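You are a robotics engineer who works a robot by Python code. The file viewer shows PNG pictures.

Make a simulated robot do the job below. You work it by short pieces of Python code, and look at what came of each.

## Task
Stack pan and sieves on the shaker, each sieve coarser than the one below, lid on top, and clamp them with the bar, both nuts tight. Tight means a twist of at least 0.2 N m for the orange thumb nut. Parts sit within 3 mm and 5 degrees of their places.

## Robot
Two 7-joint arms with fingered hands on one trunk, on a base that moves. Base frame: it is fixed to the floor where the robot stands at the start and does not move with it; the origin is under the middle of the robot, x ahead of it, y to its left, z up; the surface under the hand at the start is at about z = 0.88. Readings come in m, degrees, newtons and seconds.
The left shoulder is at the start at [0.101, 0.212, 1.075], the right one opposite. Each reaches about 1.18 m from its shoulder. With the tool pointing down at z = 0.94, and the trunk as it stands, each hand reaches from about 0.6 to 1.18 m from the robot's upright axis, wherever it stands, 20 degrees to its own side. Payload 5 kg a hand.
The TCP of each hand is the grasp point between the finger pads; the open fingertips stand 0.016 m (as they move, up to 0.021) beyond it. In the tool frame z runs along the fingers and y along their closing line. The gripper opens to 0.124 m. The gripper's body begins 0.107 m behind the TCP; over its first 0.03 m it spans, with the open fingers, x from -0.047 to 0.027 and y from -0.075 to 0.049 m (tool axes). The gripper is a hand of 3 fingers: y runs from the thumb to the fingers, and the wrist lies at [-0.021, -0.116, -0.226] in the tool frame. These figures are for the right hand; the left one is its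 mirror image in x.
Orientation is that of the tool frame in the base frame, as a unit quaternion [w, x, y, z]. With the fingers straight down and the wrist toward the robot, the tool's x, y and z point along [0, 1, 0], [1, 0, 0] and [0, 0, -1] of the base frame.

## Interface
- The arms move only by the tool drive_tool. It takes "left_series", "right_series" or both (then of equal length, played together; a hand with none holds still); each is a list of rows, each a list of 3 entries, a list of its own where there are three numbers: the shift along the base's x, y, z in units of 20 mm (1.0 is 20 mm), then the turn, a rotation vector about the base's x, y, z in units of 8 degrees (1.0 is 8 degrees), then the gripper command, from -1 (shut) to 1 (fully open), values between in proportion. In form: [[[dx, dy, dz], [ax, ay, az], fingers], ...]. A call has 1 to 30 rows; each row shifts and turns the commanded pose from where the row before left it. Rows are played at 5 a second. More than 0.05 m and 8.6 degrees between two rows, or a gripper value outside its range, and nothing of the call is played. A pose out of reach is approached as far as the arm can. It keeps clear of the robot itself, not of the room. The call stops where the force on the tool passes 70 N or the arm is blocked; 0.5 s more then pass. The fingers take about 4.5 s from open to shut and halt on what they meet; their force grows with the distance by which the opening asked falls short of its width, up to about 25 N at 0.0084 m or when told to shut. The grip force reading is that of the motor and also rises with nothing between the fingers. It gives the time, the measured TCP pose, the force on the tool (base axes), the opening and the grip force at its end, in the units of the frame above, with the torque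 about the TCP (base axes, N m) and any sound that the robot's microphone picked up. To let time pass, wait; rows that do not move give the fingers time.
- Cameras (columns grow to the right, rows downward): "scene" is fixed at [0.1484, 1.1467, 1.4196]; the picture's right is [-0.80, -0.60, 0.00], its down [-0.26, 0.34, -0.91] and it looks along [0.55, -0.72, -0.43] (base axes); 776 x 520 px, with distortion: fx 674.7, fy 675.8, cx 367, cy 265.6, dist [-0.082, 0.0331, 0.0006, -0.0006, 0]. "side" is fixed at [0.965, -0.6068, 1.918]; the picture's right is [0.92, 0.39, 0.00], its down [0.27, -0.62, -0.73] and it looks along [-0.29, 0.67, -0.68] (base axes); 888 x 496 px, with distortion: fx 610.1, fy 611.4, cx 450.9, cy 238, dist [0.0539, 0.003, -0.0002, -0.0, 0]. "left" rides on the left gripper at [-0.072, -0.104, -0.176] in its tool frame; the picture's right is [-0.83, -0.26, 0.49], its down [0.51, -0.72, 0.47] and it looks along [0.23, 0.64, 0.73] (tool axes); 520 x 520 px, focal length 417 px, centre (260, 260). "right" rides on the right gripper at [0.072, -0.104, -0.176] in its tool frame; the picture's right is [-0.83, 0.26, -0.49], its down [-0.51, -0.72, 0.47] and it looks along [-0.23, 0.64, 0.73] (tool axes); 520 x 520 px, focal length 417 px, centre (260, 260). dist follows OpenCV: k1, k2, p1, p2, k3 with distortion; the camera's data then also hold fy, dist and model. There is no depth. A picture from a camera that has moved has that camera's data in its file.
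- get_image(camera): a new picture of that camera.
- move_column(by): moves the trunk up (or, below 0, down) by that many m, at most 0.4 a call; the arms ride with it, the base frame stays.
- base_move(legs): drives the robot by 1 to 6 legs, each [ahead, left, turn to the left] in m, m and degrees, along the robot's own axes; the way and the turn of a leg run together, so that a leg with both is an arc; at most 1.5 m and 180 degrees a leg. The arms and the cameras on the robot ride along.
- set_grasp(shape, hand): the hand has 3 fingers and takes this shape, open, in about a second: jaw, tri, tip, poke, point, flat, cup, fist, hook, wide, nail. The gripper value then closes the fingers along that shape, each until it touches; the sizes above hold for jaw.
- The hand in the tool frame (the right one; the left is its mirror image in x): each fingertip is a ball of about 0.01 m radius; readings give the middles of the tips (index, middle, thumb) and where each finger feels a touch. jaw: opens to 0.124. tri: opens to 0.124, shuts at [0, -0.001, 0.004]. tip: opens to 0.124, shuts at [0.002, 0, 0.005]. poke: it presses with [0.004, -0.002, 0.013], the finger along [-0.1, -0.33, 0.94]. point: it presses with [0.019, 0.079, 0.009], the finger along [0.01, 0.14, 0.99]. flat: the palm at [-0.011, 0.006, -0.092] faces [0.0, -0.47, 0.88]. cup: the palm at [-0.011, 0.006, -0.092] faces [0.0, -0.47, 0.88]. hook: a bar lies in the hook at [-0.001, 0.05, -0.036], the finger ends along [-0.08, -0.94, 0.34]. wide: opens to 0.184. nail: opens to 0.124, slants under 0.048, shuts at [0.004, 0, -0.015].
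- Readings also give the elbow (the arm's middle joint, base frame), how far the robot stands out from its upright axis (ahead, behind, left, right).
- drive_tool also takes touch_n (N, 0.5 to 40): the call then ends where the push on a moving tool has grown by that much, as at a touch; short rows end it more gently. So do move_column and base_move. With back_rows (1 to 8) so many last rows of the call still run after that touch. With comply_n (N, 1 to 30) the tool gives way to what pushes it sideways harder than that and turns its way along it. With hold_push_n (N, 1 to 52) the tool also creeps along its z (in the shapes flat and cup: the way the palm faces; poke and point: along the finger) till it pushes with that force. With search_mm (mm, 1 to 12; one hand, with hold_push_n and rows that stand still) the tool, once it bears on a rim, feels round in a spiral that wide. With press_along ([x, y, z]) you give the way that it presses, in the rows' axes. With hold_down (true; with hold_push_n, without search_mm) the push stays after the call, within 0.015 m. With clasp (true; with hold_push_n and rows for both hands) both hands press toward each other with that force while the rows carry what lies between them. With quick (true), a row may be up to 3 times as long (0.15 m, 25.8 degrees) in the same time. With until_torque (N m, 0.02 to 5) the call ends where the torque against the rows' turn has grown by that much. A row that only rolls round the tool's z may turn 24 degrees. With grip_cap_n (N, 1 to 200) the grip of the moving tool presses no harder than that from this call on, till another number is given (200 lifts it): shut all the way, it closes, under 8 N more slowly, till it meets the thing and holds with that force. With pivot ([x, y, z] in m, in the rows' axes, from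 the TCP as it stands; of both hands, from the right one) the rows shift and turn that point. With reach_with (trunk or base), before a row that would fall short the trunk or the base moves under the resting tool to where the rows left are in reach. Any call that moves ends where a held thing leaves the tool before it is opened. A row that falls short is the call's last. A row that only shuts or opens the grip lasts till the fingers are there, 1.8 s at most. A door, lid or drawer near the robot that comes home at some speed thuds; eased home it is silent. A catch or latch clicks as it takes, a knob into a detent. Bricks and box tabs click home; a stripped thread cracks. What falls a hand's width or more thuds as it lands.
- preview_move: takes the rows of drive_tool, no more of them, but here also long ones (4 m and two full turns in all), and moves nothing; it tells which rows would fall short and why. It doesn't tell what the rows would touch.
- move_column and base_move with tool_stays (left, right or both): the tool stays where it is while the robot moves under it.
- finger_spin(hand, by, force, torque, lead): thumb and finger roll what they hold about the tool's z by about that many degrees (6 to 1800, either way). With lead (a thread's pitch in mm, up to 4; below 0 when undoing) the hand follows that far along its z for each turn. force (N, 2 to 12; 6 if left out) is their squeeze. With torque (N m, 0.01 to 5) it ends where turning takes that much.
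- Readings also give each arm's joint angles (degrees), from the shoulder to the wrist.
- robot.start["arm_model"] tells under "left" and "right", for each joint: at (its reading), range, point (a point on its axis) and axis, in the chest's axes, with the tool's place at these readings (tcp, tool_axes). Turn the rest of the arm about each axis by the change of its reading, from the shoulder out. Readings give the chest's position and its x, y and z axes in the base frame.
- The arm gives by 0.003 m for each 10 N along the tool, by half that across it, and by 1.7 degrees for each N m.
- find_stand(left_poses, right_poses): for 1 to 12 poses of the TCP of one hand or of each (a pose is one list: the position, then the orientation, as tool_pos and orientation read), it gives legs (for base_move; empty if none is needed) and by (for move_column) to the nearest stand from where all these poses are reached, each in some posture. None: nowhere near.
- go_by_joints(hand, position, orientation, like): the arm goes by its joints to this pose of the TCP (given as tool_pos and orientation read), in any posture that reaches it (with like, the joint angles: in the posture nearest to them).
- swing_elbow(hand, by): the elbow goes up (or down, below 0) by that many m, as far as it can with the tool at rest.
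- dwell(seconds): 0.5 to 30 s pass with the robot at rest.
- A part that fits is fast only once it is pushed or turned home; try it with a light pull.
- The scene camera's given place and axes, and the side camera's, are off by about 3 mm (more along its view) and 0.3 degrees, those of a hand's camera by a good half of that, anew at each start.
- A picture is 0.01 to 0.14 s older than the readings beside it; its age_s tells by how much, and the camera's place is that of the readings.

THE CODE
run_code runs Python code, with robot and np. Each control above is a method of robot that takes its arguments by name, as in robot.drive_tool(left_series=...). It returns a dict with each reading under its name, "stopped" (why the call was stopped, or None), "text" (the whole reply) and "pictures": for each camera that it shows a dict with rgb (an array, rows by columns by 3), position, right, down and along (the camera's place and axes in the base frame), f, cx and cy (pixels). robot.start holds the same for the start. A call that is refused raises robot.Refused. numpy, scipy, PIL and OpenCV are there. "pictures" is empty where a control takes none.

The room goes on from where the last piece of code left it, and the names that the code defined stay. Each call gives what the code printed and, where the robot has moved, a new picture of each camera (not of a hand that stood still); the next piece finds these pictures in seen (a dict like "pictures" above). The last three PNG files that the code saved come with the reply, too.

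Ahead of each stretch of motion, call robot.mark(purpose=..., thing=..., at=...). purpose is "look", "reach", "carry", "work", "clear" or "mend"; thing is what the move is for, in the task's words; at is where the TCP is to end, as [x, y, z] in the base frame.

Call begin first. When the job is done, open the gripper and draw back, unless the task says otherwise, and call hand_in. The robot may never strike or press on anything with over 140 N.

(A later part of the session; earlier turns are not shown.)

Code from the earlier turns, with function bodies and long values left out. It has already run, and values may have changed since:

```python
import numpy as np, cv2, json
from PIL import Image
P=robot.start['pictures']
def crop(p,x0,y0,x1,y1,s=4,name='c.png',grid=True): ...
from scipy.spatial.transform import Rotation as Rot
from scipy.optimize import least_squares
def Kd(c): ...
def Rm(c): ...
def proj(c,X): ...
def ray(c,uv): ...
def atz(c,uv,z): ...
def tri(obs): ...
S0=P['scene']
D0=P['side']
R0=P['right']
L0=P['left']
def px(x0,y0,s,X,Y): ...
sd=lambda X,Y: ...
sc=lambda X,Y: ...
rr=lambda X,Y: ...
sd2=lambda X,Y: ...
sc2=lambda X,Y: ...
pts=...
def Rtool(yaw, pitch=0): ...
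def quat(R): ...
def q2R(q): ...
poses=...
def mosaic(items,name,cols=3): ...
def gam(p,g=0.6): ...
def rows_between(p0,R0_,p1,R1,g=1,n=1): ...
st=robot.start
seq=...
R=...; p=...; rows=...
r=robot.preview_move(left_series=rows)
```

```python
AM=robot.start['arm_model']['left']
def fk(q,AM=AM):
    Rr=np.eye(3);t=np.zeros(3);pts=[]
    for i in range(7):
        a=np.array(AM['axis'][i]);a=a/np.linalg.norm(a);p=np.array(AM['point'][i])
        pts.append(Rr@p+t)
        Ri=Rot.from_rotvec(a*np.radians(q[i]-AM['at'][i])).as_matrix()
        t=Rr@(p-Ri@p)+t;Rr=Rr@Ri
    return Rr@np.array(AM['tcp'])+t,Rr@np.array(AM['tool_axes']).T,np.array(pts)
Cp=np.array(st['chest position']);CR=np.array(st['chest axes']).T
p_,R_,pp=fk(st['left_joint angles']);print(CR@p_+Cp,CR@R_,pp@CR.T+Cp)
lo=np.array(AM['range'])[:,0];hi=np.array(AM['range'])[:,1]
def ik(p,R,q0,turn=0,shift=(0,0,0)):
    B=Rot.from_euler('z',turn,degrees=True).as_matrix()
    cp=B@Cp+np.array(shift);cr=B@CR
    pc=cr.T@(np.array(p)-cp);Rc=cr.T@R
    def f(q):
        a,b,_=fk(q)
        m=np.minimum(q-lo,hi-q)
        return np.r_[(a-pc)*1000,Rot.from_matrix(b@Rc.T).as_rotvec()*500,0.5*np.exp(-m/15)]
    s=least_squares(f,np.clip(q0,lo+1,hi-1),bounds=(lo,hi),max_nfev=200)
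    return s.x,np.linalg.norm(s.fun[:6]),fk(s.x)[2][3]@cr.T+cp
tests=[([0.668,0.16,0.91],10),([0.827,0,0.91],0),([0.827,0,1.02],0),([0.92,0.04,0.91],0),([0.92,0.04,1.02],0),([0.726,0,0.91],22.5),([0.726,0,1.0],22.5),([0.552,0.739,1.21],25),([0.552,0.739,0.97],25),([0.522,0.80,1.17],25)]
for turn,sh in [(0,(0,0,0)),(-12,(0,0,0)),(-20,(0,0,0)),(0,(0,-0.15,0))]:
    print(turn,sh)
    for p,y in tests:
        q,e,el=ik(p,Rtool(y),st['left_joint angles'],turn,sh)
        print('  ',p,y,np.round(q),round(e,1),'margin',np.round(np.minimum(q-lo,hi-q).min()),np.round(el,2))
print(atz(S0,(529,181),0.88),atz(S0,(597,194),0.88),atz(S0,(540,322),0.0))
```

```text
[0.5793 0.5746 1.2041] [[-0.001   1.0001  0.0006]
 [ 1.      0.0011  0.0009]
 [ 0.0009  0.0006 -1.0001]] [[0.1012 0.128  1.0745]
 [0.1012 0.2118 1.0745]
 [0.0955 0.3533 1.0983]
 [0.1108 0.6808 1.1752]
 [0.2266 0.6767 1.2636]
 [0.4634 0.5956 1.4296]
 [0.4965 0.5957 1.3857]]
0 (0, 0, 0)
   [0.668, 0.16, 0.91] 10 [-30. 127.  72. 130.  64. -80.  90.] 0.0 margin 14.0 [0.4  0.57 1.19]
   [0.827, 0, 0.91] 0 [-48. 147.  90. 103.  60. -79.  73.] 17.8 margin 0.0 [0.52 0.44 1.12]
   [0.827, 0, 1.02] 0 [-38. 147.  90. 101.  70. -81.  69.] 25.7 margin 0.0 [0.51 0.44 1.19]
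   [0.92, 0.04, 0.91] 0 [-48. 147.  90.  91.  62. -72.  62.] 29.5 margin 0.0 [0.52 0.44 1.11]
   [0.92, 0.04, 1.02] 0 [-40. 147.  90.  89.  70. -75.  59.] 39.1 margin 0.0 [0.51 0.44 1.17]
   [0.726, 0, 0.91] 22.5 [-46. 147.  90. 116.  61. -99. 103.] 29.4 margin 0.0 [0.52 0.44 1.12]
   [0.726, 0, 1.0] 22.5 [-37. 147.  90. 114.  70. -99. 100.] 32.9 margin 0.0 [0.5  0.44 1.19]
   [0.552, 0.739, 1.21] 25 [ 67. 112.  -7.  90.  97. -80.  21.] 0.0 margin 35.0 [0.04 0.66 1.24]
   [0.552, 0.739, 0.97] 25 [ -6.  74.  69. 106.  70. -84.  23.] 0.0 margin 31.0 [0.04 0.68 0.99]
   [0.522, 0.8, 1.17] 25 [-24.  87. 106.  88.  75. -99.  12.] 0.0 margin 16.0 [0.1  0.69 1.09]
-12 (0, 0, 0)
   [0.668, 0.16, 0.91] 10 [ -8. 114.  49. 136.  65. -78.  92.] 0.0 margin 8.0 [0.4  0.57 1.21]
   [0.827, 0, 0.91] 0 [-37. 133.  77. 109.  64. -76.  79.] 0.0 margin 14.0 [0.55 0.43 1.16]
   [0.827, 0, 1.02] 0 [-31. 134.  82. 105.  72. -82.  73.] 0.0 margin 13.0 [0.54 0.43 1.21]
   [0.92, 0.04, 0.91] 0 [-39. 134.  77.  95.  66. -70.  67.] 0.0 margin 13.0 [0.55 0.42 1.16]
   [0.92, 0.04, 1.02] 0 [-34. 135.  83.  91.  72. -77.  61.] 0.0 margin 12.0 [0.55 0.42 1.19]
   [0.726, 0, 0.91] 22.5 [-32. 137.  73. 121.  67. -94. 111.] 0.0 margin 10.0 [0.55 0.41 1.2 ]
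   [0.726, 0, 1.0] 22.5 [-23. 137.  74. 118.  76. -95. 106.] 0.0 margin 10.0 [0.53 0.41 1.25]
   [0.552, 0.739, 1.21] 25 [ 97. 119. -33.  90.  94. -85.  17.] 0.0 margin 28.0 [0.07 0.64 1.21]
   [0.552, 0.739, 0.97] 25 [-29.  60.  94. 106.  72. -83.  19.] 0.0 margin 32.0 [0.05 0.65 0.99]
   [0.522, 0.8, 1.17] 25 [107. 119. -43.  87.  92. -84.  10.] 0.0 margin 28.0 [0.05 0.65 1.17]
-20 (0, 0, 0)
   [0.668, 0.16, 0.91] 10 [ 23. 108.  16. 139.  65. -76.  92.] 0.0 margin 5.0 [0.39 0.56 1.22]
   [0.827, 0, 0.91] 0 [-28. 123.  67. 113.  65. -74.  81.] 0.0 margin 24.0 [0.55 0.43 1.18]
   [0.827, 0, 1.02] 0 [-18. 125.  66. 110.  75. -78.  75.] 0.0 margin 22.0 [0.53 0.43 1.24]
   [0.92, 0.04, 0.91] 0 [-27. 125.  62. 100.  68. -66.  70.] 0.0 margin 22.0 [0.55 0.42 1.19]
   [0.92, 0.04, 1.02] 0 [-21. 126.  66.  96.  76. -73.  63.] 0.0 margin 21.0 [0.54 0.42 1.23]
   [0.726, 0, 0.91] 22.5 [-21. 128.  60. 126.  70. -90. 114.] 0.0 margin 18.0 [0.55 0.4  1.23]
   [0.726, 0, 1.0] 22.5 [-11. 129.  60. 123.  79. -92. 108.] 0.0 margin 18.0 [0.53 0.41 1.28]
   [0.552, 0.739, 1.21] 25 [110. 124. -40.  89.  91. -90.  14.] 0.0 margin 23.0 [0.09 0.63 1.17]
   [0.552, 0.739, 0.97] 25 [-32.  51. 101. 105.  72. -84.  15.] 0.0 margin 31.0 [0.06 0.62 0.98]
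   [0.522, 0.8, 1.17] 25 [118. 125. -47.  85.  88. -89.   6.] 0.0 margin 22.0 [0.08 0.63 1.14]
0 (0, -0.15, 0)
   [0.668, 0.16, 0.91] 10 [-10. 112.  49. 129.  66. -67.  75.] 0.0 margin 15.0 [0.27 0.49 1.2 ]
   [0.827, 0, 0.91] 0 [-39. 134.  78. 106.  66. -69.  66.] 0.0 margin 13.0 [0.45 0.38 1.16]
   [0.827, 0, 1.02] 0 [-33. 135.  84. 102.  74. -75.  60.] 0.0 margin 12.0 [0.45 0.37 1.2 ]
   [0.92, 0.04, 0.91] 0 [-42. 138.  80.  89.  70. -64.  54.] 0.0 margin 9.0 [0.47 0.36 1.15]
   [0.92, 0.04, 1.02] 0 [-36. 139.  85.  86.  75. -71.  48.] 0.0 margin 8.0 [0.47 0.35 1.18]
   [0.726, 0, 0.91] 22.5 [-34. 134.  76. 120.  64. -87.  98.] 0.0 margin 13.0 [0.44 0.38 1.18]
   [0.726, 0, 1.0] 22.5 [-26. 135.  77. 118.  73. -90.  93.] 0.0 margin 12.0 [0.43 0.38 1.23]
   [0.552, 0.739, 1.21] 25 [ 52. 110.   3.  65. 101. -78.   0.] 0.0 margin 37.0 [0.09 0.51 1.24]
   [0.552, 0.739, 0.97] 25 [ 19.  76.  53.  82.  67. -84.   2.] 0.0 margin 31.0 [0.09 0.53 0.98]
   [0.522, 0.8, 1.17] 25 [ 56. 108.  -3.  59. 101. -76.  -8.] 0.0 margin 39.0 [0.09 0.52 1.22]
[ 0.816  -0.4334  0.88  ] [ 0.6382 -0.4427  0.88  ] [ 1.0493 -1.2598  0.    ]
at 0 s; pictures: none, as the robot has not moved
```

```python
crop(gam(S0,0.5),500,0,776,520,2,'a.png')
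crop(gam(R0,0.5),0,300,520,520,2,'b.png')
for uv,z in [((740,180),0.9),((740,150),0.95),((776,200),0.88),((529,400),0.3)]: print(uv,atz(S0,uv,z))
for uv,z in [((415,452),0.88),((415,452),0.95),((380,440),0.88),((395,510),0.88),((450,402),0.88),((165,490),0.0)]: print(uv,atz(R0,uv,z))
print(atz(D0,(275,455),0.08),atz(S0,(745,490),0.3))
for turn,sh in [(-14,(-0.028,-0.067,0)),(-17,(-0.03,-0.03,0))]:
    print(turn,sh)
    for p,y in tests+[([0.655,0.30,0.91],25),([0.655,0.30,1.05],25),([0.6,0.5,1.2],25)]:
        q,e,el=ik(p,Rtool(y),st['left_joint angles'],turn,sh)
        print('  ',p,y,np.round(q),round(e,1),'margin',np.round(np.minimum(q-lo,hi-q).min()),np.round(el,2))
```

```text
(740, 180) [ 0.3616 -0.7269  0.9   ]
(740, 150) [ 0.391  -0.8379  0.95  ]
(776, 200) [ 0.2661 -0.6804  0.88  ]
(529, 400) [ 0.7038 -0.3307  0.3   ]
(415, 452) [ 0.7458 -0.3961  0.88  ]
(415, 452) [ 0.7087 -0.3253  0.95  ]
(380, 440) [ 0.7364 -0.3294  0.88  ]
(395, 510) [ 0.6576 -0.3633  0.88  ]
(450, 402) [ 0.8589 -0.4721  0.88  ]
(165, 490) [ 0.7207 -0.315   0.    ]
[0.0685 0.0656 0.08  ] [ 0.1427 -0.3078  0.3   ]
-14 (-0.028, -0.067, 0)
   [0.668, 0.16, 0.91] 10 [ 12. 106.  27. 133.  65. -73.  81.] 0.0 margin 11.0 [0.32 0.53 1.19]
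   [0.827, 0, 0.91] 0 [-30. 126.  67. 108.  66. -69.  73.] 0.0 margin 21.0 [0.49 0.4  1.18]
   [0.827, 0, 1.02] 0 [-26. 126.  76. 104.  74. -77.  66.] 0.0 margin 21.0 [0.48 0.4  1.21]
   [0.92, 0.04, 0.91] 0 [-35. 128.  71.  93.  69. -64.  61.] 0.0 margin 19.0 [0.51 0.39 1.17]
   [0.92, 0.04, 1.02] 0 [-28. 129.  74.  89.  76. -71.  55.] 0.0 margin 18.0 [0.5  0.38 1.21]
   [0.726, 0, 0.91] 22.5 [-25. 127.  64. 122.  67. -88. 105.] 0.0 margin 20.0 [0.49 0.39 1.21]
   [0.726, 0, 1.0] 22.5 [-16. 129.  65. 119.  76. -90. 100.] 0.0 margin 18.0 [0.47 0.39 1.26]
   [0.552, 0.739, 1.21] 25 [ 93. 117. -31.  77.  94. -83.   8.] 0.0 margin 30.0 [0.08 0.57 1.21]
   [0.552, 0.739, 0.97] 25 [-27.  63.  94.  93.  71. -82.  10.] 0.0 margin 33.0 [0.06 0.58 0.99]
   [0.522, 0.8, 1.17] 25 [101. 116. -40.  72.  93. -82.   1.] 0.0 margin 31.0 [0.07 0.58 1.18]
   [0.655, 0.3, 0.91] 25 [-17.  84.  64. 130.  59. -89.  72.] 0.0 margin 14.0 [0.23 0.58 1.05]
   [0.655, 0.3, 1.05] 25 [ 58. 111.  -6. 125.  81. -79.  72.] 0.0 margin 19.0 [0.2  0.55 1.25]
   [0.6, 0.5, 1.2] 25 [ 85. 118. -21. 105.  93. -85.  39.] 0.0 margin 29.0 [0.1  0.56 1.24]
-17 (-0.03, -0.03, 0)
   [0.668, 0.16, 0.91] 10 [ 13. 107.  26. 134.  65. -74.  86.] 0.0 margin 10.0 [0.35 0.55 1.2 ]
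   [0.827, 0, 0.91] 0 [-31. 125.  69. 108.  65. -71.  76.] 0.0 margin 22.0 [0.51 0.41 1.18]
   [0.827, 0, 1.02] 0 [-24. 127.  72. 105.  74. -77.  69.] 0.0 margin 20.0 [0.5  0.41 1.22]
   [0.92, 0.04, 0.91] 0 [-34. 127.  70.  93.  69. -65.  64.] 0.0 margin 20.0 [0.52 0.4  1.17]
   [0.92, 0.04, 1.02] 0 [-28. 128.  73.  90.  75. -72.  57.] 0.0 margin 19.0 [0.52 0.39 1.21]
   [0.726, 0, 0.91] 22.5 [-24. 128.  64. 121.  68. -89. 108.] 0.0 margin 19.0 [0.51 0.4  1.21]
   [0.726, 0, 1.0] 22.5 [-15. 129.  63. 119.  76. -91. 103.] 0.0 margin 18.0 [0.49 0.4  1.27]
   [0.552, 0.739, 1.21] 25 [100. 120. -36.  82.  92. -86.  12.] 0.0 margin 27.0 [0.08 0.6  1.2 ]
   [0.552, 0.739, 0.97] 25 [-29.  58.  97.  98.  71. -83.  14.] 0.0 margin 32.0 [0.06 0.61 0.99]
   [0.522, 0.8, 1.17] 25 [109. 120. -44.  79.  90. -84.   5.] 0.0 margin 27.0 [0.07 0.61 1.16]
   [0.655, 0.3, 0.91] 25 [-25.  84.  73. 133.  59. -92.  76.] 0.0 margin 11.0 [0.26 0.6  1.06]
   [0.655, 0.3, 1.05] 25 [ 60. 113.  -7. 127.  81. -80.  76.] 0.0 margin 17.0 [0.22 0.58 1.26]
   [0.6, 0.5, 1.2] 25 [ 89. 119. -23. 108.  93. -86.  43.] 0.0 margin 28.0 [0.1  0.59 1.24]
at 0 s; pictures: a.png, b.png
```

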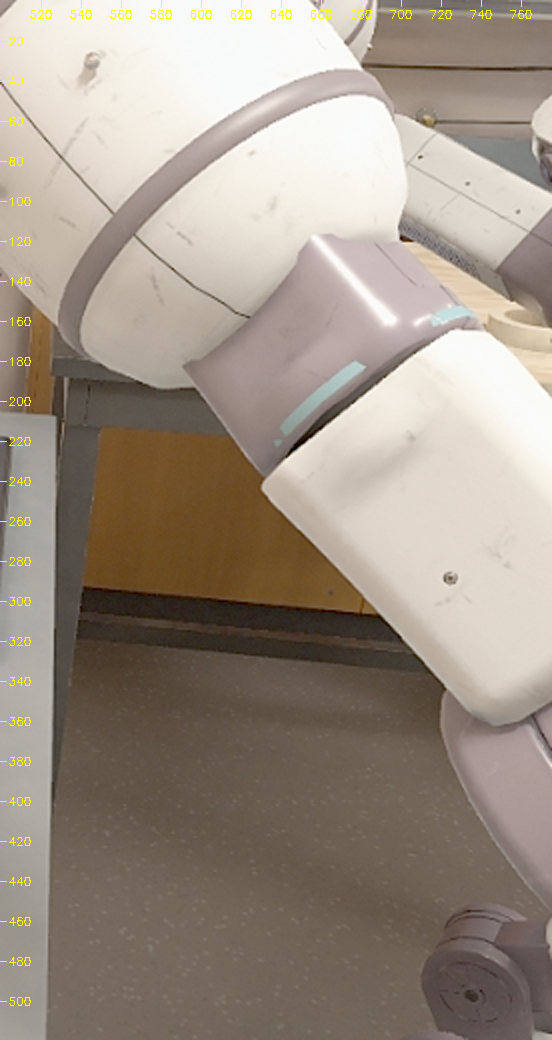

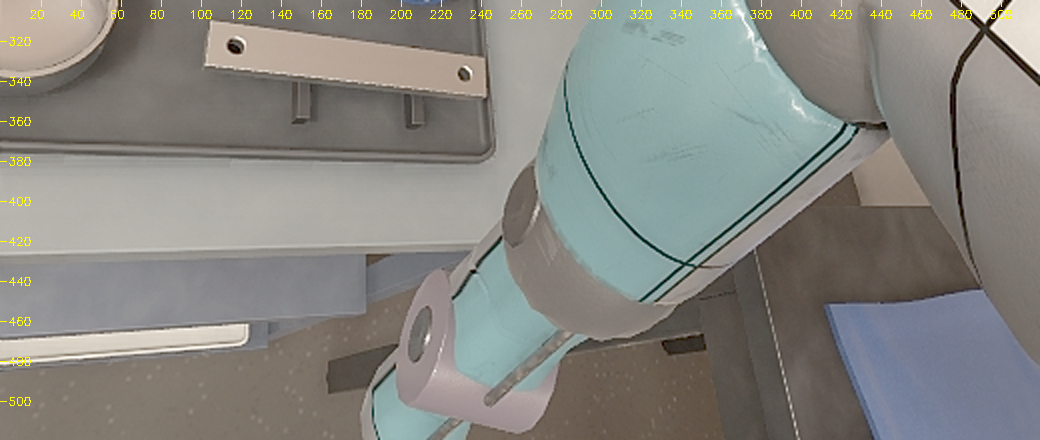

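```python
LOG=[]
def snap(tag,cams=('scene','side','left')):
    global st
    d={'tag':tag}
    for c in cams:
        r=robot.get_image(camera=c); d[c]=r['pictures'][c]
        if 'left_tool_pos' in r: st=r
    d['p']=np.array(st['left_tool_pos']);d['R']=q2R(st['left_orientation']);d['tips']=np.array(st['left_fingertips']);d['w']=st['left_gripper_width']
    LOG.append(d);return d
def show(r):
    global st
    st=r
    for l in r['text'].split('\n'):
        if l.startswith('right_') or l.startswith('chest') or l.startswith('stands') or l.startswith('trunk t'): continue
        print(l)
LOG.append({'tag':'start','scene':S0,'side':D0,'left':L0,'right':R0,'p':np.array(st['left_tool_pos']),'R':q2R(st['left_orientation']),'tips':np.array(st['left_fingertips'])})
robot.mark(purpose='reach',thing='pan',at=[0.668,0.161,0.908])
r=robot.base_move(legs=[[-0.02,-0.045,-16]]);st=r;print(r['text'])
d=snap('base',('scene','side','left','right'))
```

```text
time_s: 2.0
left_tool_pos: [0.691, 0.3497, 1.2043]
left_orientation: [0.001, 0.799, 0.601, -0.001]
left_ft_force: [0.8, 0.1, -1.2]
left_ft_torque: [-0.01, 0.0, 0.03]
left_gripper_width: 0.1237
left_finger_force: 0.1
left_shape: jaw
left_fingertips: [[-0.0093, 0.0712, 0.0035], [0.0161, 0.0712, 0.0046], [-0.0005, -0.0718, 0.0026]]
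left_joint angles: [50.3, 99.8, 23.7, 101.9, 98.7, -88.1, 15.7]
left_elbow: [0.2693, 0.5801, 1.1759]
right_tool_pos: [0.553, -0.2021, 1.1743]
right_orientation: [0.0, 0.799, 0.601, 0.0]
right_ft_force: [0.0, -0.6, -0.5]
right_ft_torque: [-0.02, 0.02, -0.04]
right_gripper_width: 0.1237
right_finger_force: 0.0
right_shape: jaw
right_fingertips: [[0.009, 0.0715, 0.0038], [-0.0159, 0.0721, 0.0056], [0.0002, -0.0714, 0.0019]]
right_joint angles: [141.0, 28.0, -60.1, 117.4, -100.5, 115.1, -98.2]
right_elbow: [0.3614, -0.5805, 1.1978]
trunk travel left (down, up): [-0.263, 0.3]
robot x, y, heading: [-0.0248, -0.0421, -15.9]
stands out: [0.697, 0.299, 0.76, 0.496]
chest position: [0.0566, -0.0658, 1.0865]
chest axes: [[0.7698, -0.2227, -0.5982], [0.2776, 0.9607, -0.0004], [0.5748, -0.1658, 0.8013]]
at 2 s; pictures: scene, right, left, side
```

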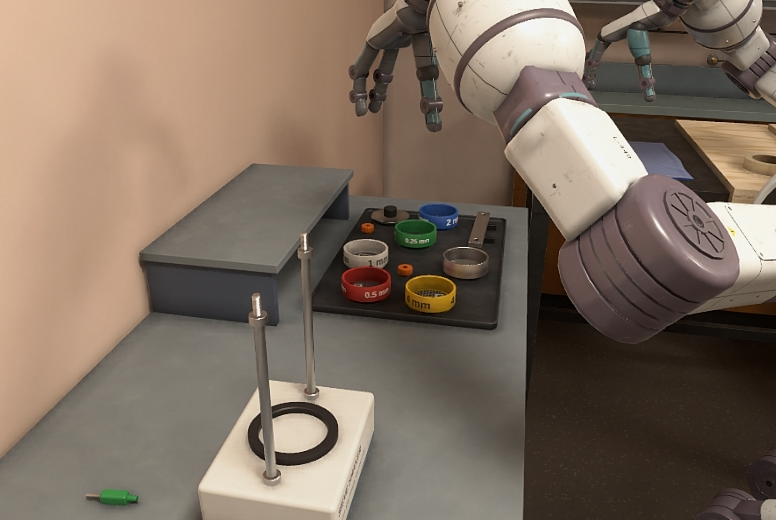

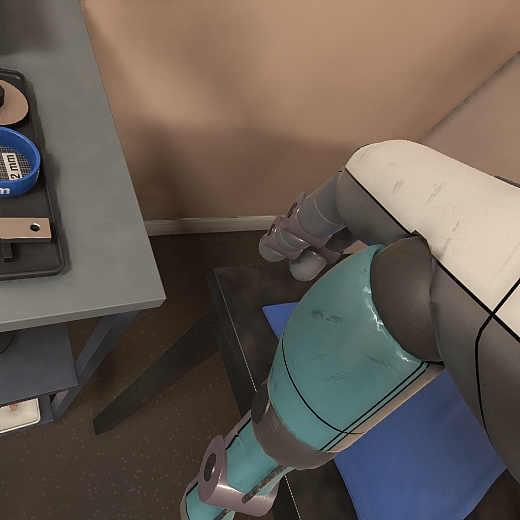

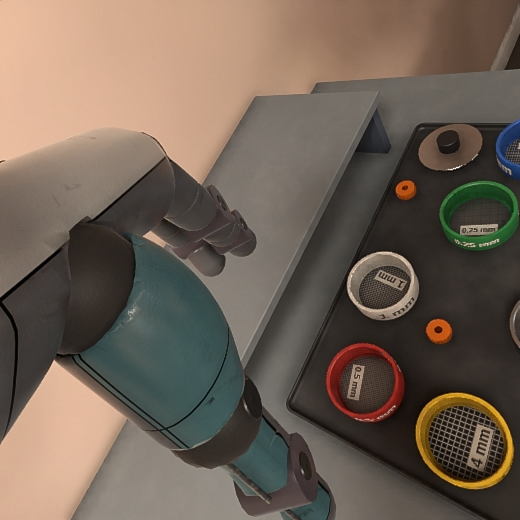

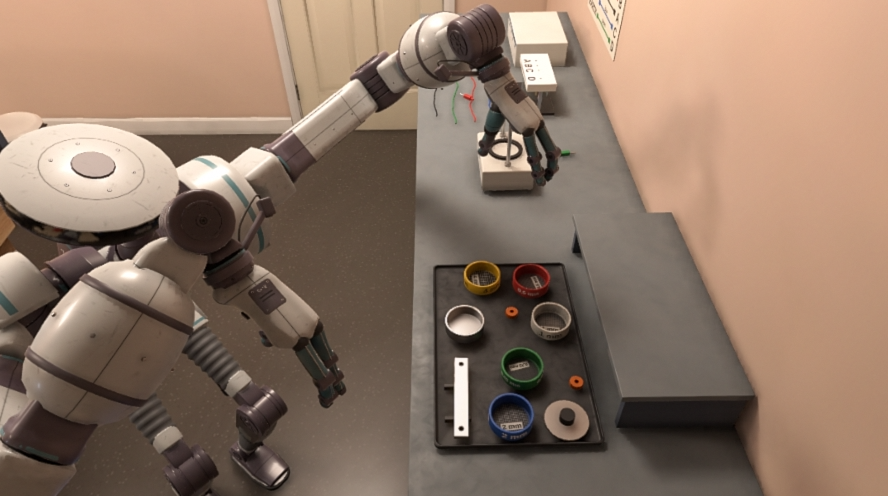

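```python
from scipy.ndimage import map_coordinates, gaussian_filter
from scipy.spatial import ConvexHull
TH=np.linspace(0,2*np.pi,72,endpoint=False)
def circ(x,y,z,r): return np.stack([x+r*np.cos(TH),y+r*np.sin(TH),np.full(len(TH),z)],1)
def cyl(x,y,z0,z1,r): return np.vstack([circ(x,y,z0,r),circ(x,y,z1,r)])
def corr(c,v):
    # v: shift (camera axes, m), rotvec (camera axes, rad)
    R=Rm(c);U,_,Vt=np.linalg.svd(R);R=U@Vt
    R2=Rot.from_rotvec(v[3:6]).as_matrix().T@R
    q=dict(c);q['position']=c['position']+R.T@v[:3];q['right'],q['down'],q['along']=R2;return q
def edges(c,X,w=3,n=60,minc=6,keep=None):
    uv=proj(c,X);h=uv[ConvexHull(uv).vertices];h2=np.vstack([h,h[:1]])
    seg=np.diff(h2,axis=0);L=np.linalg.norm(seg,axis=1);cs=np.r_[0,np.cumsum(L)]
    n=int(min(n,cs[-1]/1.5))
    im=c['rgb'].astype(float);H,W=im.shape[:2];out=[]
    ts=np.arange(-w-1,w+1.01,0.25)
    for s in np.linspace(0,cs[-1],n,endpoint=False):
        i=np.searchsorted(cs,s,'right')-1;p=h2[i]+seg[i]*(s-cs[i])/L[i];nn=np.array([seg[i][1],-seg[i][0]])/L[i]
        if nn@(p-h.mean(0))<0: nn=-nn
        if keep is not None and not keep(p,nn): continue
        q=p+ts[:,None]*nn
        if q.min()<1 or q[:,0].max()>W-2 or q[:,1].max()>H-2: continue
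        v=np.stack([map_coordinates(im[:,:,k],[q[:,1],q[:,0]],order=1) for k in range(3)],1)
        v=gaussian_filter(v,(2,0),mode='nearest')
        g=np.linalg.norm(np.gradient(v,axis=0),axis=1)*4
        gg=g*np.exp(-ts**2/(2*(w*1.0)**2))
        pk=[j for j in range(4,len(ts)-4) if g[j]>=g[j-1] and g[j]>=g[j+1] and g[j]>minc]
        if not pk: continue
        j=max(pk,key=lambda j:gg[j]);den=g[j-1]-2*g[j]+g[j+1]
        t=ts[j]+(0.25*0.5*(g[j-1]-g[j+1])/den if den!=0 else 0)
        out.append(np.r_[p+t*nn,nn])
    return np.array(out).reshape(-1,4)
def eres(c,X,E):
    uv=proj(c,X);return (E[:,:2]*E[:,2:]).sum(1)-(E[:,2:]@uv.T).max(1)
def overlay(c,Xs,box,s,name,Es=(),hull=False,g=0.8):
    x0,y0,x1,y1=[int(b) for b in box];x0=max(x0,0);y0=max(y0,0)
    im=cv2.resize(np.ascontiguousarray(gam(c,g)['rgb'][y0:y1,x0:x1]),None,fx=s,fy=s,interpolation=cv2.INTER_CUBIC)
    T=lambda uv:((uv-[x0,y0]+.5)*s-.5)
    for X in Xs:
        for q in T(proj(c,X)): 
            if abs(q).max()<1e4: cv2.circle(im,(int(round(q[0])),int(round(q[1]))),1,(0,255,255),-1)
    for E in Es:
        for q in T(E[:,:2]): cv2.circle(im,(int(round(q[0])),int(round(q[1]))),2,(255,0,255),-1)
    if name: Image.fromarray(im).save(name)
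    return im
V={}
for k in ['scene','side','left','right']: V['c_'+k]=np.zeros(6)
for k in ['green','blue','white','red','yellow','pan','nutA','nutB','knob','holeL','holeR']: V[k]=tri(pts[k])[0][:2]
V['sv']=np.array([0.895,0.922,0.040]);V['nut']=np.array([0.896,0.906,0.0125]);V['lid']=np.array([0.897,0.900,0.040]);V['kn']=np.array([0.918,0.012]);V['barz']=np.array([0.913])
V['pn']=np.array([0.895,0.922,0.040])
V['rodN']=np.array([0.5822,0.675]);V['rodF']=np.array([0.522,0.8018]);V['rodz']=np.array([0.961,1.1374,1.1567]);V['ring']=np.array([0.952,0.9585,0.048,0.037])
SV=['green','blue','white','red','yellow']
def shape(k,V):
    if k in SV: return cyl(*V[k],*V['sv'])
    if k=='pan': return cyl(*V[k],*V['pn'])
    if k in('nutA','nutB'): return cyl(*V[k],*V['nut'])
    if k=='lid': return cyl(*V['knob'],*V['lid'])
    if k=='knob': return cyl(*V['knob'],V['lid'][1],*V['kn'])
    if k=='ring': return cyl(*(V['rodN']+V['rodF'])/2,*V['ring'][:3])
def point(k,V):
    if k in('holeL','holeR'): return np.r_[V[k],V['barz']]
    if k in('nutA','nutB'): return np.r_[V[k],V['nut'][1]]
    if k.startswith('rod'): return np.r_[V['rodN' if 'Near' in k else 'rodF'],V['rodz'][0 if 'Foot' in k else 1 if 'Col' in k else 2]]
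    return V[k]
PO=[]  # (camname,cam,key,uv,sigma)
nm=lambda c:'scene' if c is S0 else 'side' if c is D0 else 'right' if c is R0 else 'left'
for k in pts:
    if k.startswith(('rod','hole','nut')):
        for c,uv in pts[k]: PO.append((nm(c),c,k,np.array(uv),0.5))
EO=[]
def cam(n,c,V_=None): 
    V_=V_ or V
    v=V_['c_'+n]
    k='n_%d'%id(c)
    if k in V_: v=v+V_[k]
    return corr(c,v)
EXTRA=[]
def solve(verbose=True):
    for n,c,*_ in PO+EO:
        if n in('left','right'): V.setdefault('n_%d'%id(c),np.zeros(6))
    keys=list(V);sz=[len(V[k]) for k in keys];x0=np.concatenate([V[k] for k in keys])
    def un(x): return dict(zip(keys,np.split(x,np.cumsum(sz)[:-1])))
    def f(x):
        W=un(x);r=[];cc={}
        def C(n,c):
            if id(c) not in cc: cc[id(c)]=cam(n,c,W)
            return cc[id(c)]
        for n,c,k,uv,s in PO: r.append((proj(C(n,c),point(k,W))[0]-uv)/s)
        for n,c,k,E in EO:
            e=eres(C(n,c),shape(k,W),E)/0.4
            r.append(np.sign(e)*np.sqrt(np.log1p(e*e))*0.5)
        for k in keys:
            if k in('c_scene','c_side'): r.append(W[k]/np.array([.0025,.0025,.005,.004,.004,.004]))
            elif k in('c_left','c_right'): r.append(W[k]/np.array([.0015,.0015,.0025,.0025,.0025,.0025]))
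            elif k.startswith('n_'): r.append(W[k]/np.array([.0004,.0004,.0004,.001,.001,.001]))
        for fn in EXTRA: r.append(fn(W,C))
        r.append((x-x0)/0.02)
        return np.concatenate(r)
    s=least_squares(f,x0,x_scale=0.001,max_nfev=25)
    V.update({k:v.copy() for k,v in un(s.x).items()})
    sdv=un(np.sqrt(np.diag(np.linalg.inv(s.jac.T@s.jac))))
    if verbose:
        for k in keys:
            if not k.startswith('n_'): print(k,V[k],'+-',sdv[k])
        print('cost',s.cost)
L1=LOG[1]['left'];R1=LOG[1]['right']
crop(L1,385,120,485,210,8,'a.png');crop(L1,410,300,470,360,10,'b.png');crop(R1,0,190,80,280,8,'c.png')
```

```text
at 2 s; pictures: a.png, b.png, c.png
```

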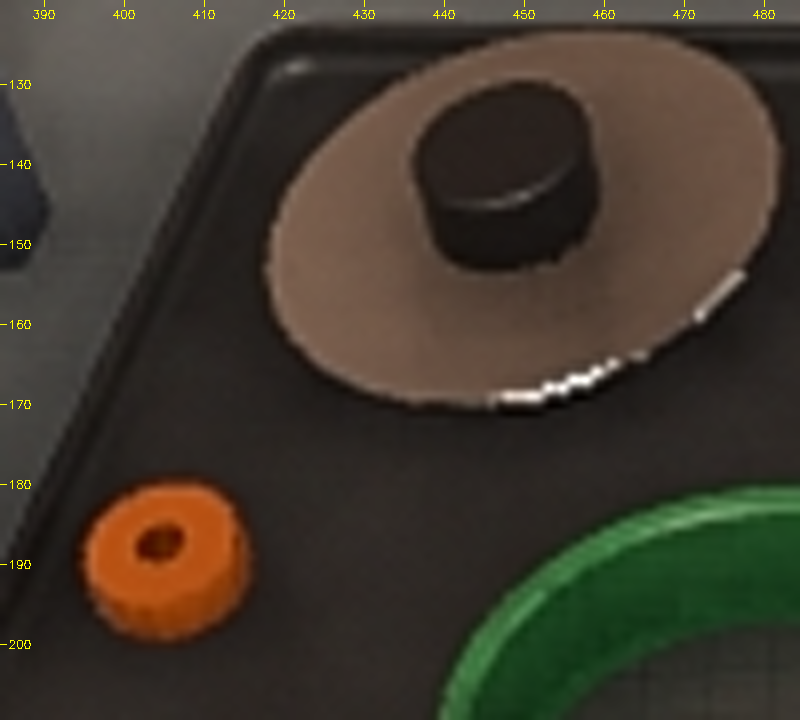

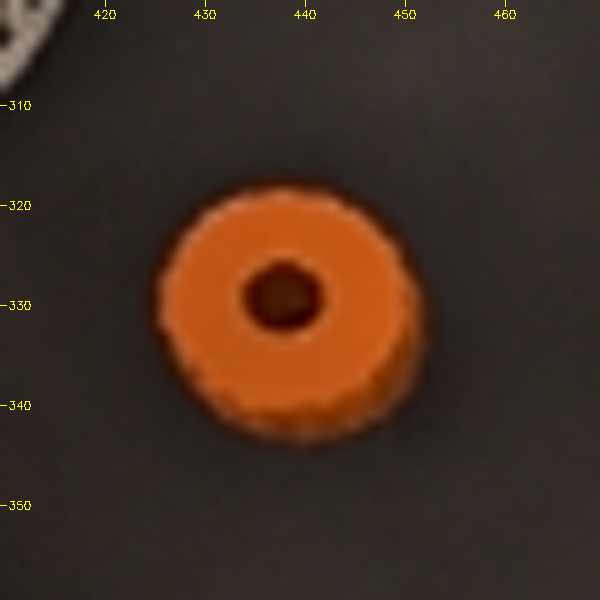

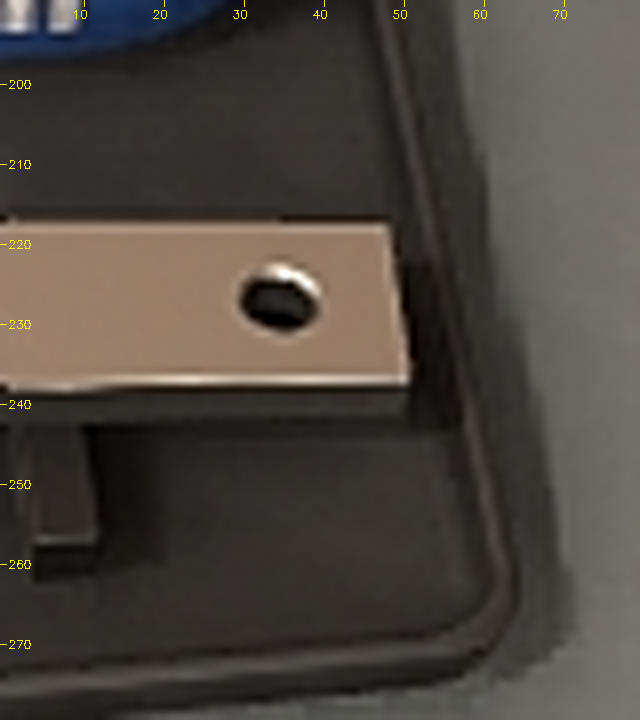

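```python
import time
PO.append(('left',L1,'nutB',np.array(px(385,120,8,160,542)),0.4))
PO.append(('left',L1,'nutA',np.array(px(410,300,10,283,297)),0.4))
PO.append(('right',R1,'holeR',np.array(px(0,190,8,280,298)),0.4))
t=time.time();solve(False)
views=[('scene',S0,SV+['pan','nutA','nutB','lid','knob','ring']),('side',D0,SV+['pan','nutA','nutB','lid','knob','ring']),('right',R0,['green','blue','white','nutB','lid','knob','pan']),('left',L0,['red']),('left',L1,SV+['nutA','nutB','lid','knob']),('right',R1,['blue','lid'])]
def refresh(w):
    EO.clear()
    for n,c,ks in views:
        for k in ks:
            E=edges(cam(n,c),shape(k,V),w=w,n=40)
            if len(E)>3: EO.append((n,c,k,E))
refresh(3);solve(False);refresh(2);solve();print(time.time()-t)
def ov(n,c,box,s,name): overlay(cam(n,c),[shape(k,V) for a,b,k,E in EO if b is c],box,s,name,[E for a,b,k,E in EO if b is c])
ov('scene',S0,(330,190,500,320),6,'a.png');ov('left',L1,(320,115,520,495),3,'b.png');ov('right',R0,(0,120,260,360),4,'c.png')
```

```text
c_scene [ 0.0011  0.0002  0.002  -0.002  -0.      0.0026] +- [0.0017 0.0016 0.0027 0.0011 0.0013 0.0013]
c_side [ 0.0009 -0.0007  0.0002  0.0007  0.0014  0.0018] +- [0.002  0.0021 0.003  0.0016 0.0015 0.0017]
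c_left [ 0.0002  0.0023  0.0026 -0.0014  0.0013  0.0022] +- [0.0012 0.0011 0.0015 0.0018 0.0019 0.0015]
c_right [ 0.0021 -0.0008 -0.0014  0.0018  0.0027 -0.0001] +- [0.0012 0.0011 0.0014 0.0018 0.0019 0.0015]
green [0.8139 0.1057] +- [0.0015 0.0012]
blue [ 0.8276 -0.0026] +- [0.0015 0.0013]
white [0.8325 0.2441] +- [0.0015 0.0012]
red [0.7591 0.3395] +- [0.0014 0.0012]
yellow [0.6538 0.3048] +- [0.0013 0.0011]
pan [0.6683 0.1632] +- [0.0013 0.0011]
nutA [0.7474 0.24  ] +- [0.0014 0.0011]
nutB [0.9201 0.1218] +- [0.0017 0.0013]
knob [0.9234 0.0372] +- [0.0017 0.0013]
holeL [0.7004 0.0671] +- [0.0014 0.0012]
holeR [ 0.7534 -0.0622] +- [0.0015 0.0013]
sv [0.8961 0.9219 0.041 ] +- [0.0017 0.0017 0.0001]
nut [0.895  0.9054 0.0127] +- [0.0017 0.0017 0.0001]
lid [0.8989 0.9004 0.0405] +- [0.0018 0.0017 0.0002]
kn [0.9175 0.0136] +- [0.0017 0.0002]
barz [0.9119] +- [0.0017]
pn [0.894  0.9214 0.0391] +- [0.0018 0.0017 0.0004]
rodN [0.5828 0.6765] +- [0.0015 0.0016]
rodF [0.5234 0.8027] +- [0.0015 0.0018]
rodz [0.961  1.1375 1.157 ] +- [0.0018 0.0015 0.0015]
ring [0.9537 0.9613 0.0475 0.037 ] +- [0.0018 0.0018 0.0004 0.02  ]
cost 94.75601500591549
16.10936951637268
at 2 s; pictures: a.png, b.png, c.png
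```

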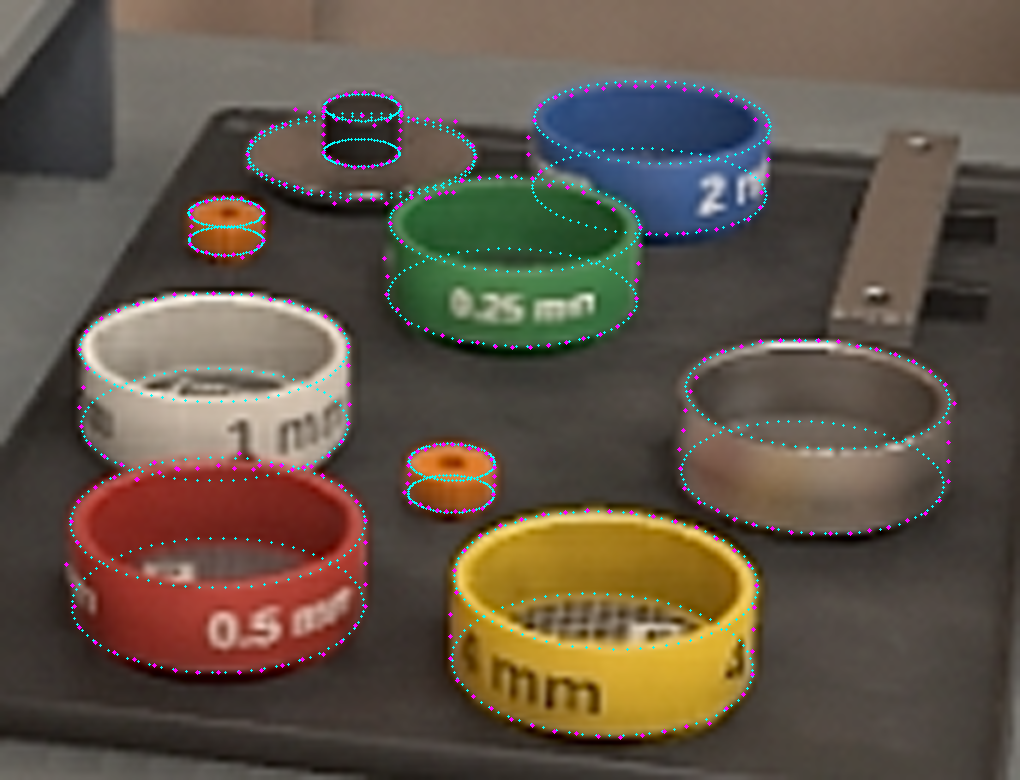

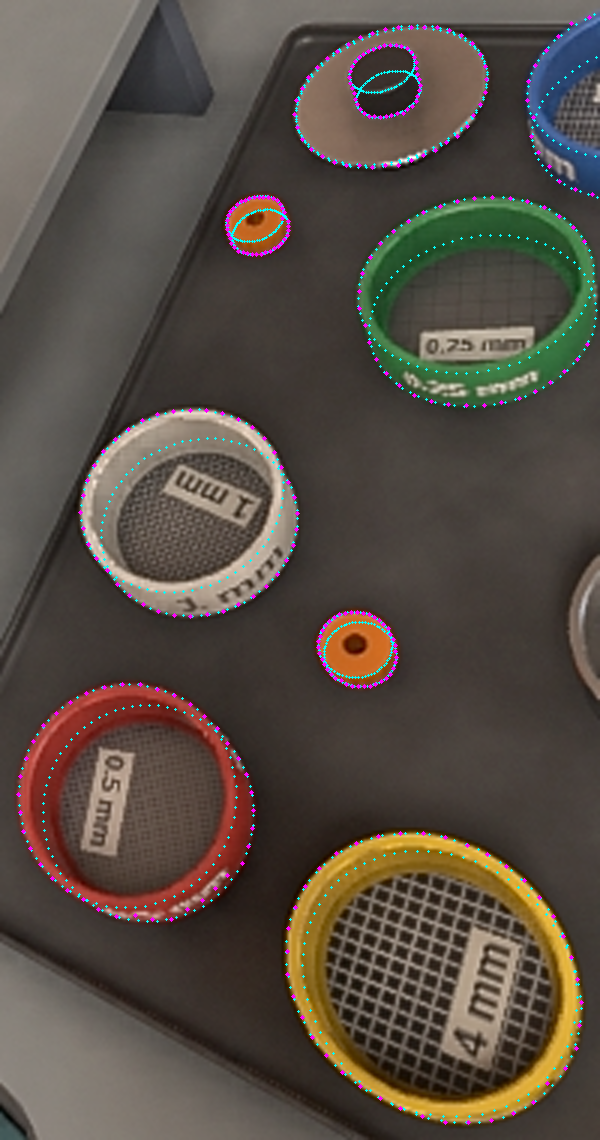

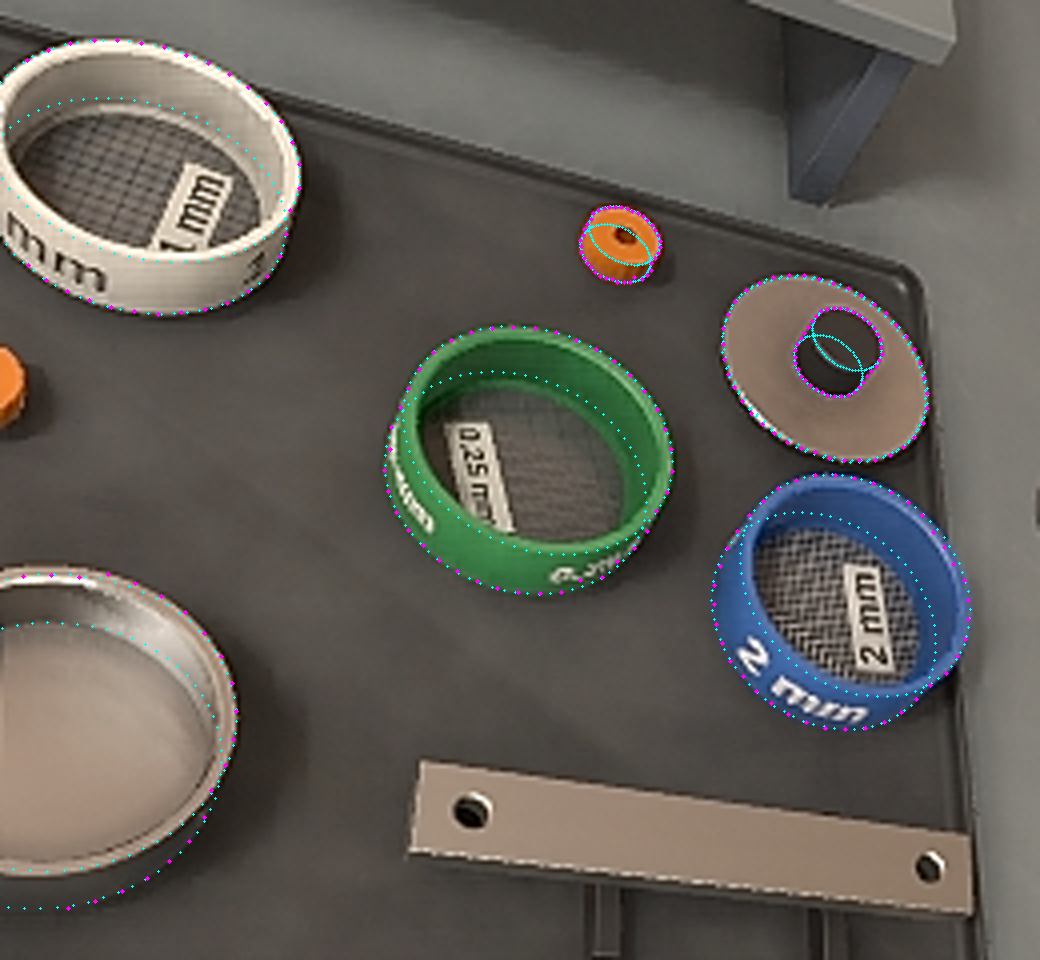

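```python
def gv(w): return float(np.clip(w/0.124*2-1,-1,1))
def cur(): return np.array(st['left_tool_pos']),q2R(st['left_orientation'])
def mkpath(p0,wps,rad=0.05):
    Pn=[np.array(p0,float)]+[np.array(w,float) for w in wps];out=[Pn[0]]
    rads=rad if hasattr(rad,'__len__') else [rad]*len(wps)
    for i in range(1,len(Pn)-1):
        a,b,c=Pn[i-1:i+2];la=np.linalg.norm(b-a);lc=np.linalg.norm(c-b)
        ra=min(rads[i-1],la*(0.5 if i>1 else 0.7));rc=min(rads[i-1],lc*(0.5 if i<len(Pn)-2 else 0.7))
        A=b+(a-b)/la*ra;C=b+(c-b)/lc*rc
        for t in np.linspace(0,1,15): out.append((1-t)**2*A+2*t*(1-t)*b+t*t*C)
    out.append(Pn[-1]);return np.array(out)
def plan(wps,R1=None,g=None,g0=None,vmax=0.042,acc=0.014,rad=0.05,rot=(0,1),gr=(0,1),p0=None,R0=None,nmin=1):
    pc,Rc=cur();p0=pc if p0 is None else p0;R0=Rc if R0 is None else R0
    R1=R0 if R1 is None else R1
    path=mkpath(p0,wps,rad);cs=np.r_[0,np.cumsum(np.linalg.norm(np.diff(path,axis=0),axis=1))];L=cs[-1]
    rv=np.degrees(Rot.from_matrix(R1@R0.T).as_rotvec())
    for n in range(nmin,61):
        k=np.arange(n);v=np.minimum(vmax,acc*np.minimum(k+0.7,n-k-0.3))
        if v.sum()<L: continue
        s=np.r_[0,np.cumsum(v)]/v.sum()
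        u=np.clip((s-rot[0])/(rot[1]-rot[0]),0,1)
        if np.diff(u).max()*np.linalg.norm(rv)<=8.0: break
    Q=np.stack([np.interp(s*L,cs,path[:,j]) for j in range(3)],1)
    g0=g if g0 is None else g0
    gs=g0+(g-g0)*np.clip((s-gr[0])/(gr[1]-gr[0]),0,1)
    return [[((Q[i+1]-Q[i])/0.02).tolist(),(rv*(u[i+1]-u[i])/8).tolist(),float(gs[i+1])] for i in range(n)]
def brief(r):
    global st
    st=r;R=q2R(r['left_orientation'])
    print('t',r['time_s'],'p',r['left_tool_pos'],'yaw %.1f'%np.degrees(np.arctan2(R[1,1],R[0,1])),'z',np.round(R[:,2],3),'F',r['left_ft_force'],'T',r['left_ft_torque'],'w',r['left_gripper_width'],'f',r['left_finger_force'],'stopped',r['stopped'])
    print('  tips',r['left_fingertips'],'q',r['left_joint angles'],'el',r['left_elbow'])
    known=('time_s','left_tool_pos','left_orientation','left_ft_force:','left_ft_torque:','left_gripper_width','left_finger_force','left_shape','left_fingertips','left_joint','left_elbow','right_','trunk travel','robot x','stands out','chest')
    for l in r['text'].split('\n'):
        if l and not l.startswith(known): print('  >',l)
def drive(rows,check=True,**kw):
    assert len(rows)<=30,len(rows)
    if check:
        t=robot.preview_move(left_series=rows)['text']
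        if 'would fall short' in t: print(t);raise RuntimeError('short')
    r=robot.drive_tool(left_series=rows,**kw);brief(r);return r
Z=lambda g,n=1:[[[0,0,0],[0,0,0],g]]*n
Cp=np.array(st['chest position']);CR=np.array(st['chest axes']).T
Rg=Rtool(8)
pg=np.r_[V['pan'],0.918]-Rg@np.array([0.002,0,0])
rows=plan([pg+[0,0.01,0.12],pg+[0,0,0.045]],Rg,g=gv(0.104),g0=1,rad=0.08)
print(len(rows),robot.preview_move(left_series=rows)['text'])
robot.mark(purpose='reach',thing='pan',at=pg.tolist())
drive(rows);d=snap('pan_above')
```

```text
11 every row is in reach
left fingertips at the last pose, as now bent (base frame): [[0.74, 0.161, 0.958], [0.737, 0.186, 0.957], [0.597, 0.15, 0.96]]
t 4.6 p [0.6676, 0.1613, 0.9613] yaw 7.9 z [ 0.  0. -1.] F [-0.5, 0.0, -0.4] T [0.01, -0.01, 0.02] w 0.1026 f 0.0 stopped None
  tips [[-0.0076, 0.0611, 0.0045], [0.0144, 0.0605, 0.0051], [-0.0002, -0.0614, 0.0041]] q [25.9, 111.6, 17.8, 132.7, 72.8, -70.4, 80.1] el [0.3223, 0.5386, 1.2524]
  > left joints allow a turn about the tool's z of: [240.0, -110.0]
at 5 s; pictures: scene, left, side
```

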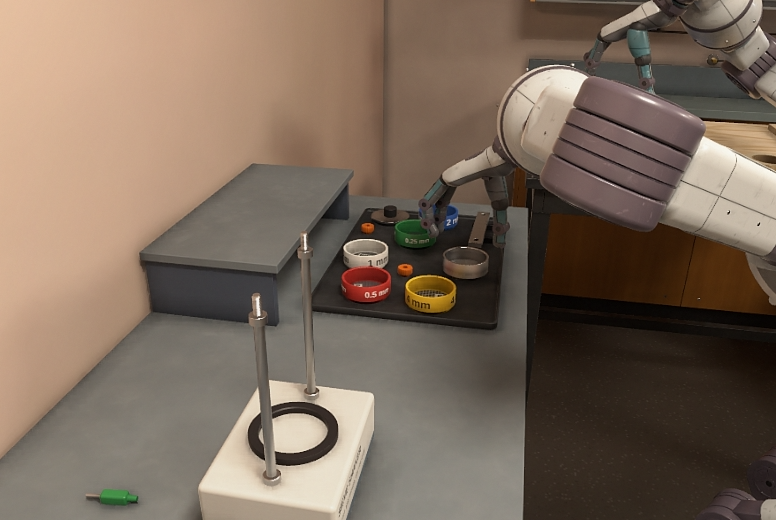

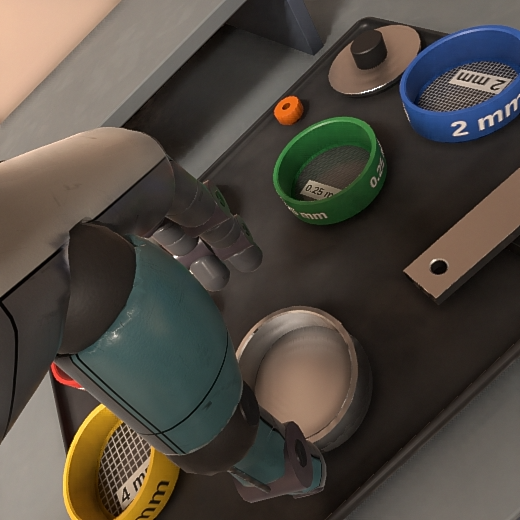

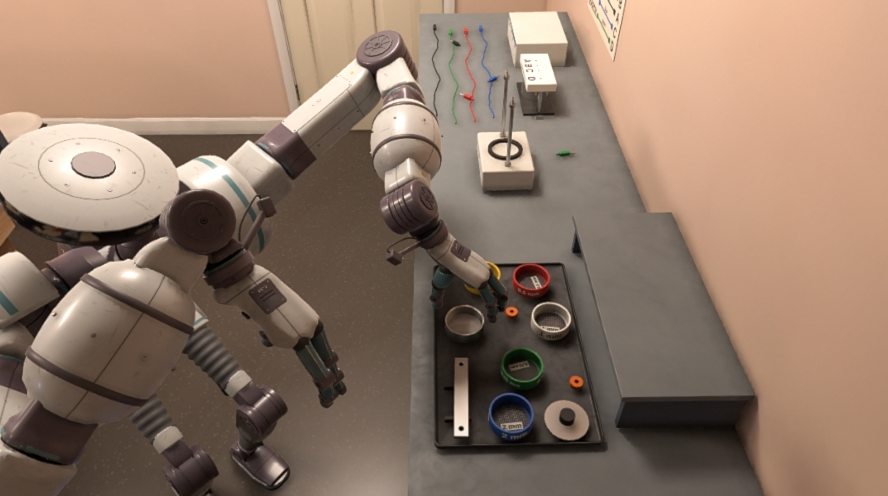

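```python
L2=LOG[-1]['left']
MASK={}
def keepf(c):
    poly=MASK.get(id(c))
    if poly is None: return None
    return lambda p,n: all(cv2.pointPolygonTest(np.array(q,np.float32),(float(p[0]),float(p[1])),False)<0 for q in poly)
HM104=[(0,150),(130,118),(165,140),(180,165),(225,190),(270,255),(255,280),(228,295),(248,380),(275,410),(305,420),(333,460),(330,500),(245,510),(228,475),(185,480),(100,408),(50,365),(0,460)]
MASK[id(L2)]=[HM104]
views.append(('left',L2,['green','blue','yellow','nutB','lid','knob','pan']))
def refresh(w,only=None):
    EO[:]=[e for e in EO if only is not None and e[1] is not only]
    for n,c,ks in views:
        if only is not None and c is not only: continue
        for k in ks:
            E=edges(cam(n,c),shape(k,V),w=w,n=40,keep=keepf(c))
            if len(E)>3: EO.append((n,c,k,E))
refresh(4,L2);solve(False);refresh(2);solve()
ov('left',L2,(220,0,520,470),2.5,'a.png');crop(L2,400,230,480,310,8,'b.png');print(proj(cam('left',L2),point('holeL',V)))
```

```text
c_scene [ 0.      0.0008  0.0011 -0.0018  0.0004  0.0028] +- [0.0016 0.0015 0.0024 0.001  0.0012 0.0013]
c_side [ 0.0011  0.0003 -0.0033 -0.0002  0.0019  0.0025] +- [0.0019 0.002  0.0024 0.0015 0.0014 0.0016]
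c_left [-0.0004  0.0016  0.0044 -0.0006  0.003   0.0022] +- [0.0011 0.001  0.0013 0.0014 0.0013 0.0011]
c_right [ 0.0031 -0.0007 -0.0005  0.0012  0.0044  0.0002] +- [0.0011 0.0011 0.0014 0.0017 0.0017 0.0015]
green [0.8156 0.1038] +- [0.0011 0.001 ]
blue [ 0.8295 -0.0049] +- [0.0011 0.001 ]
white [0.8344 0.2424] +- [0.0011 0.001 ]
red [0.7608 0.3382] +- [0.0011 0.001 ]
yellow [0.6554 0.3035] +- [0.0011 0.001 ]
pan [0.6691 0.1633] +- [0.0011 0.001 ]
nutA [0.7492 0.2385] +- [0.0011 0.001 ]
nutB [0.9222 0.1198] +- [0.0012 0.001 ]
knob [0.9255 0.0348] +- [0.0012 0.001 ]
holeL [0.7018 0.0652] +- [0.0012 0.001 ]
holeR [ 0.7549 -0.0646] +- [0.0012 0.0011]
sv [0.8944 0.9203 0.0411] +- [0.0014 0.0014 0.0001]
nut [0.8932 0.9037 0.0128] +- [0.0014 0.0014 0.0001]
lid [0.8975 0.8988 0.0407] +- [0.0014 0.0014 0.0002]
kn [0.9159 0.0137] +- [0.0014 0.0001]
barz [0.9103] +- [0.0015]
pn [0.8941 0.9201 0.0408] +- [0.0015 0.0014 0.0003]
rodN [0.5847 0.6758] +- [0.0013 0.0014]
rodF [0.5251 0.8026] +- [0.0014 0.0015]
rodz [0.9591 1.1362 1.1558] +- [0.0016 0.0014 0.0014]
ring [0.9517 0.9593 0.0477 0.037 ] +- [0.0016 0.0016 0.0003 0.02  ]
cost 109.43529991408273
[[437.0758 265.3705]]
at 5 s; pictures: a.png, b.png
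```

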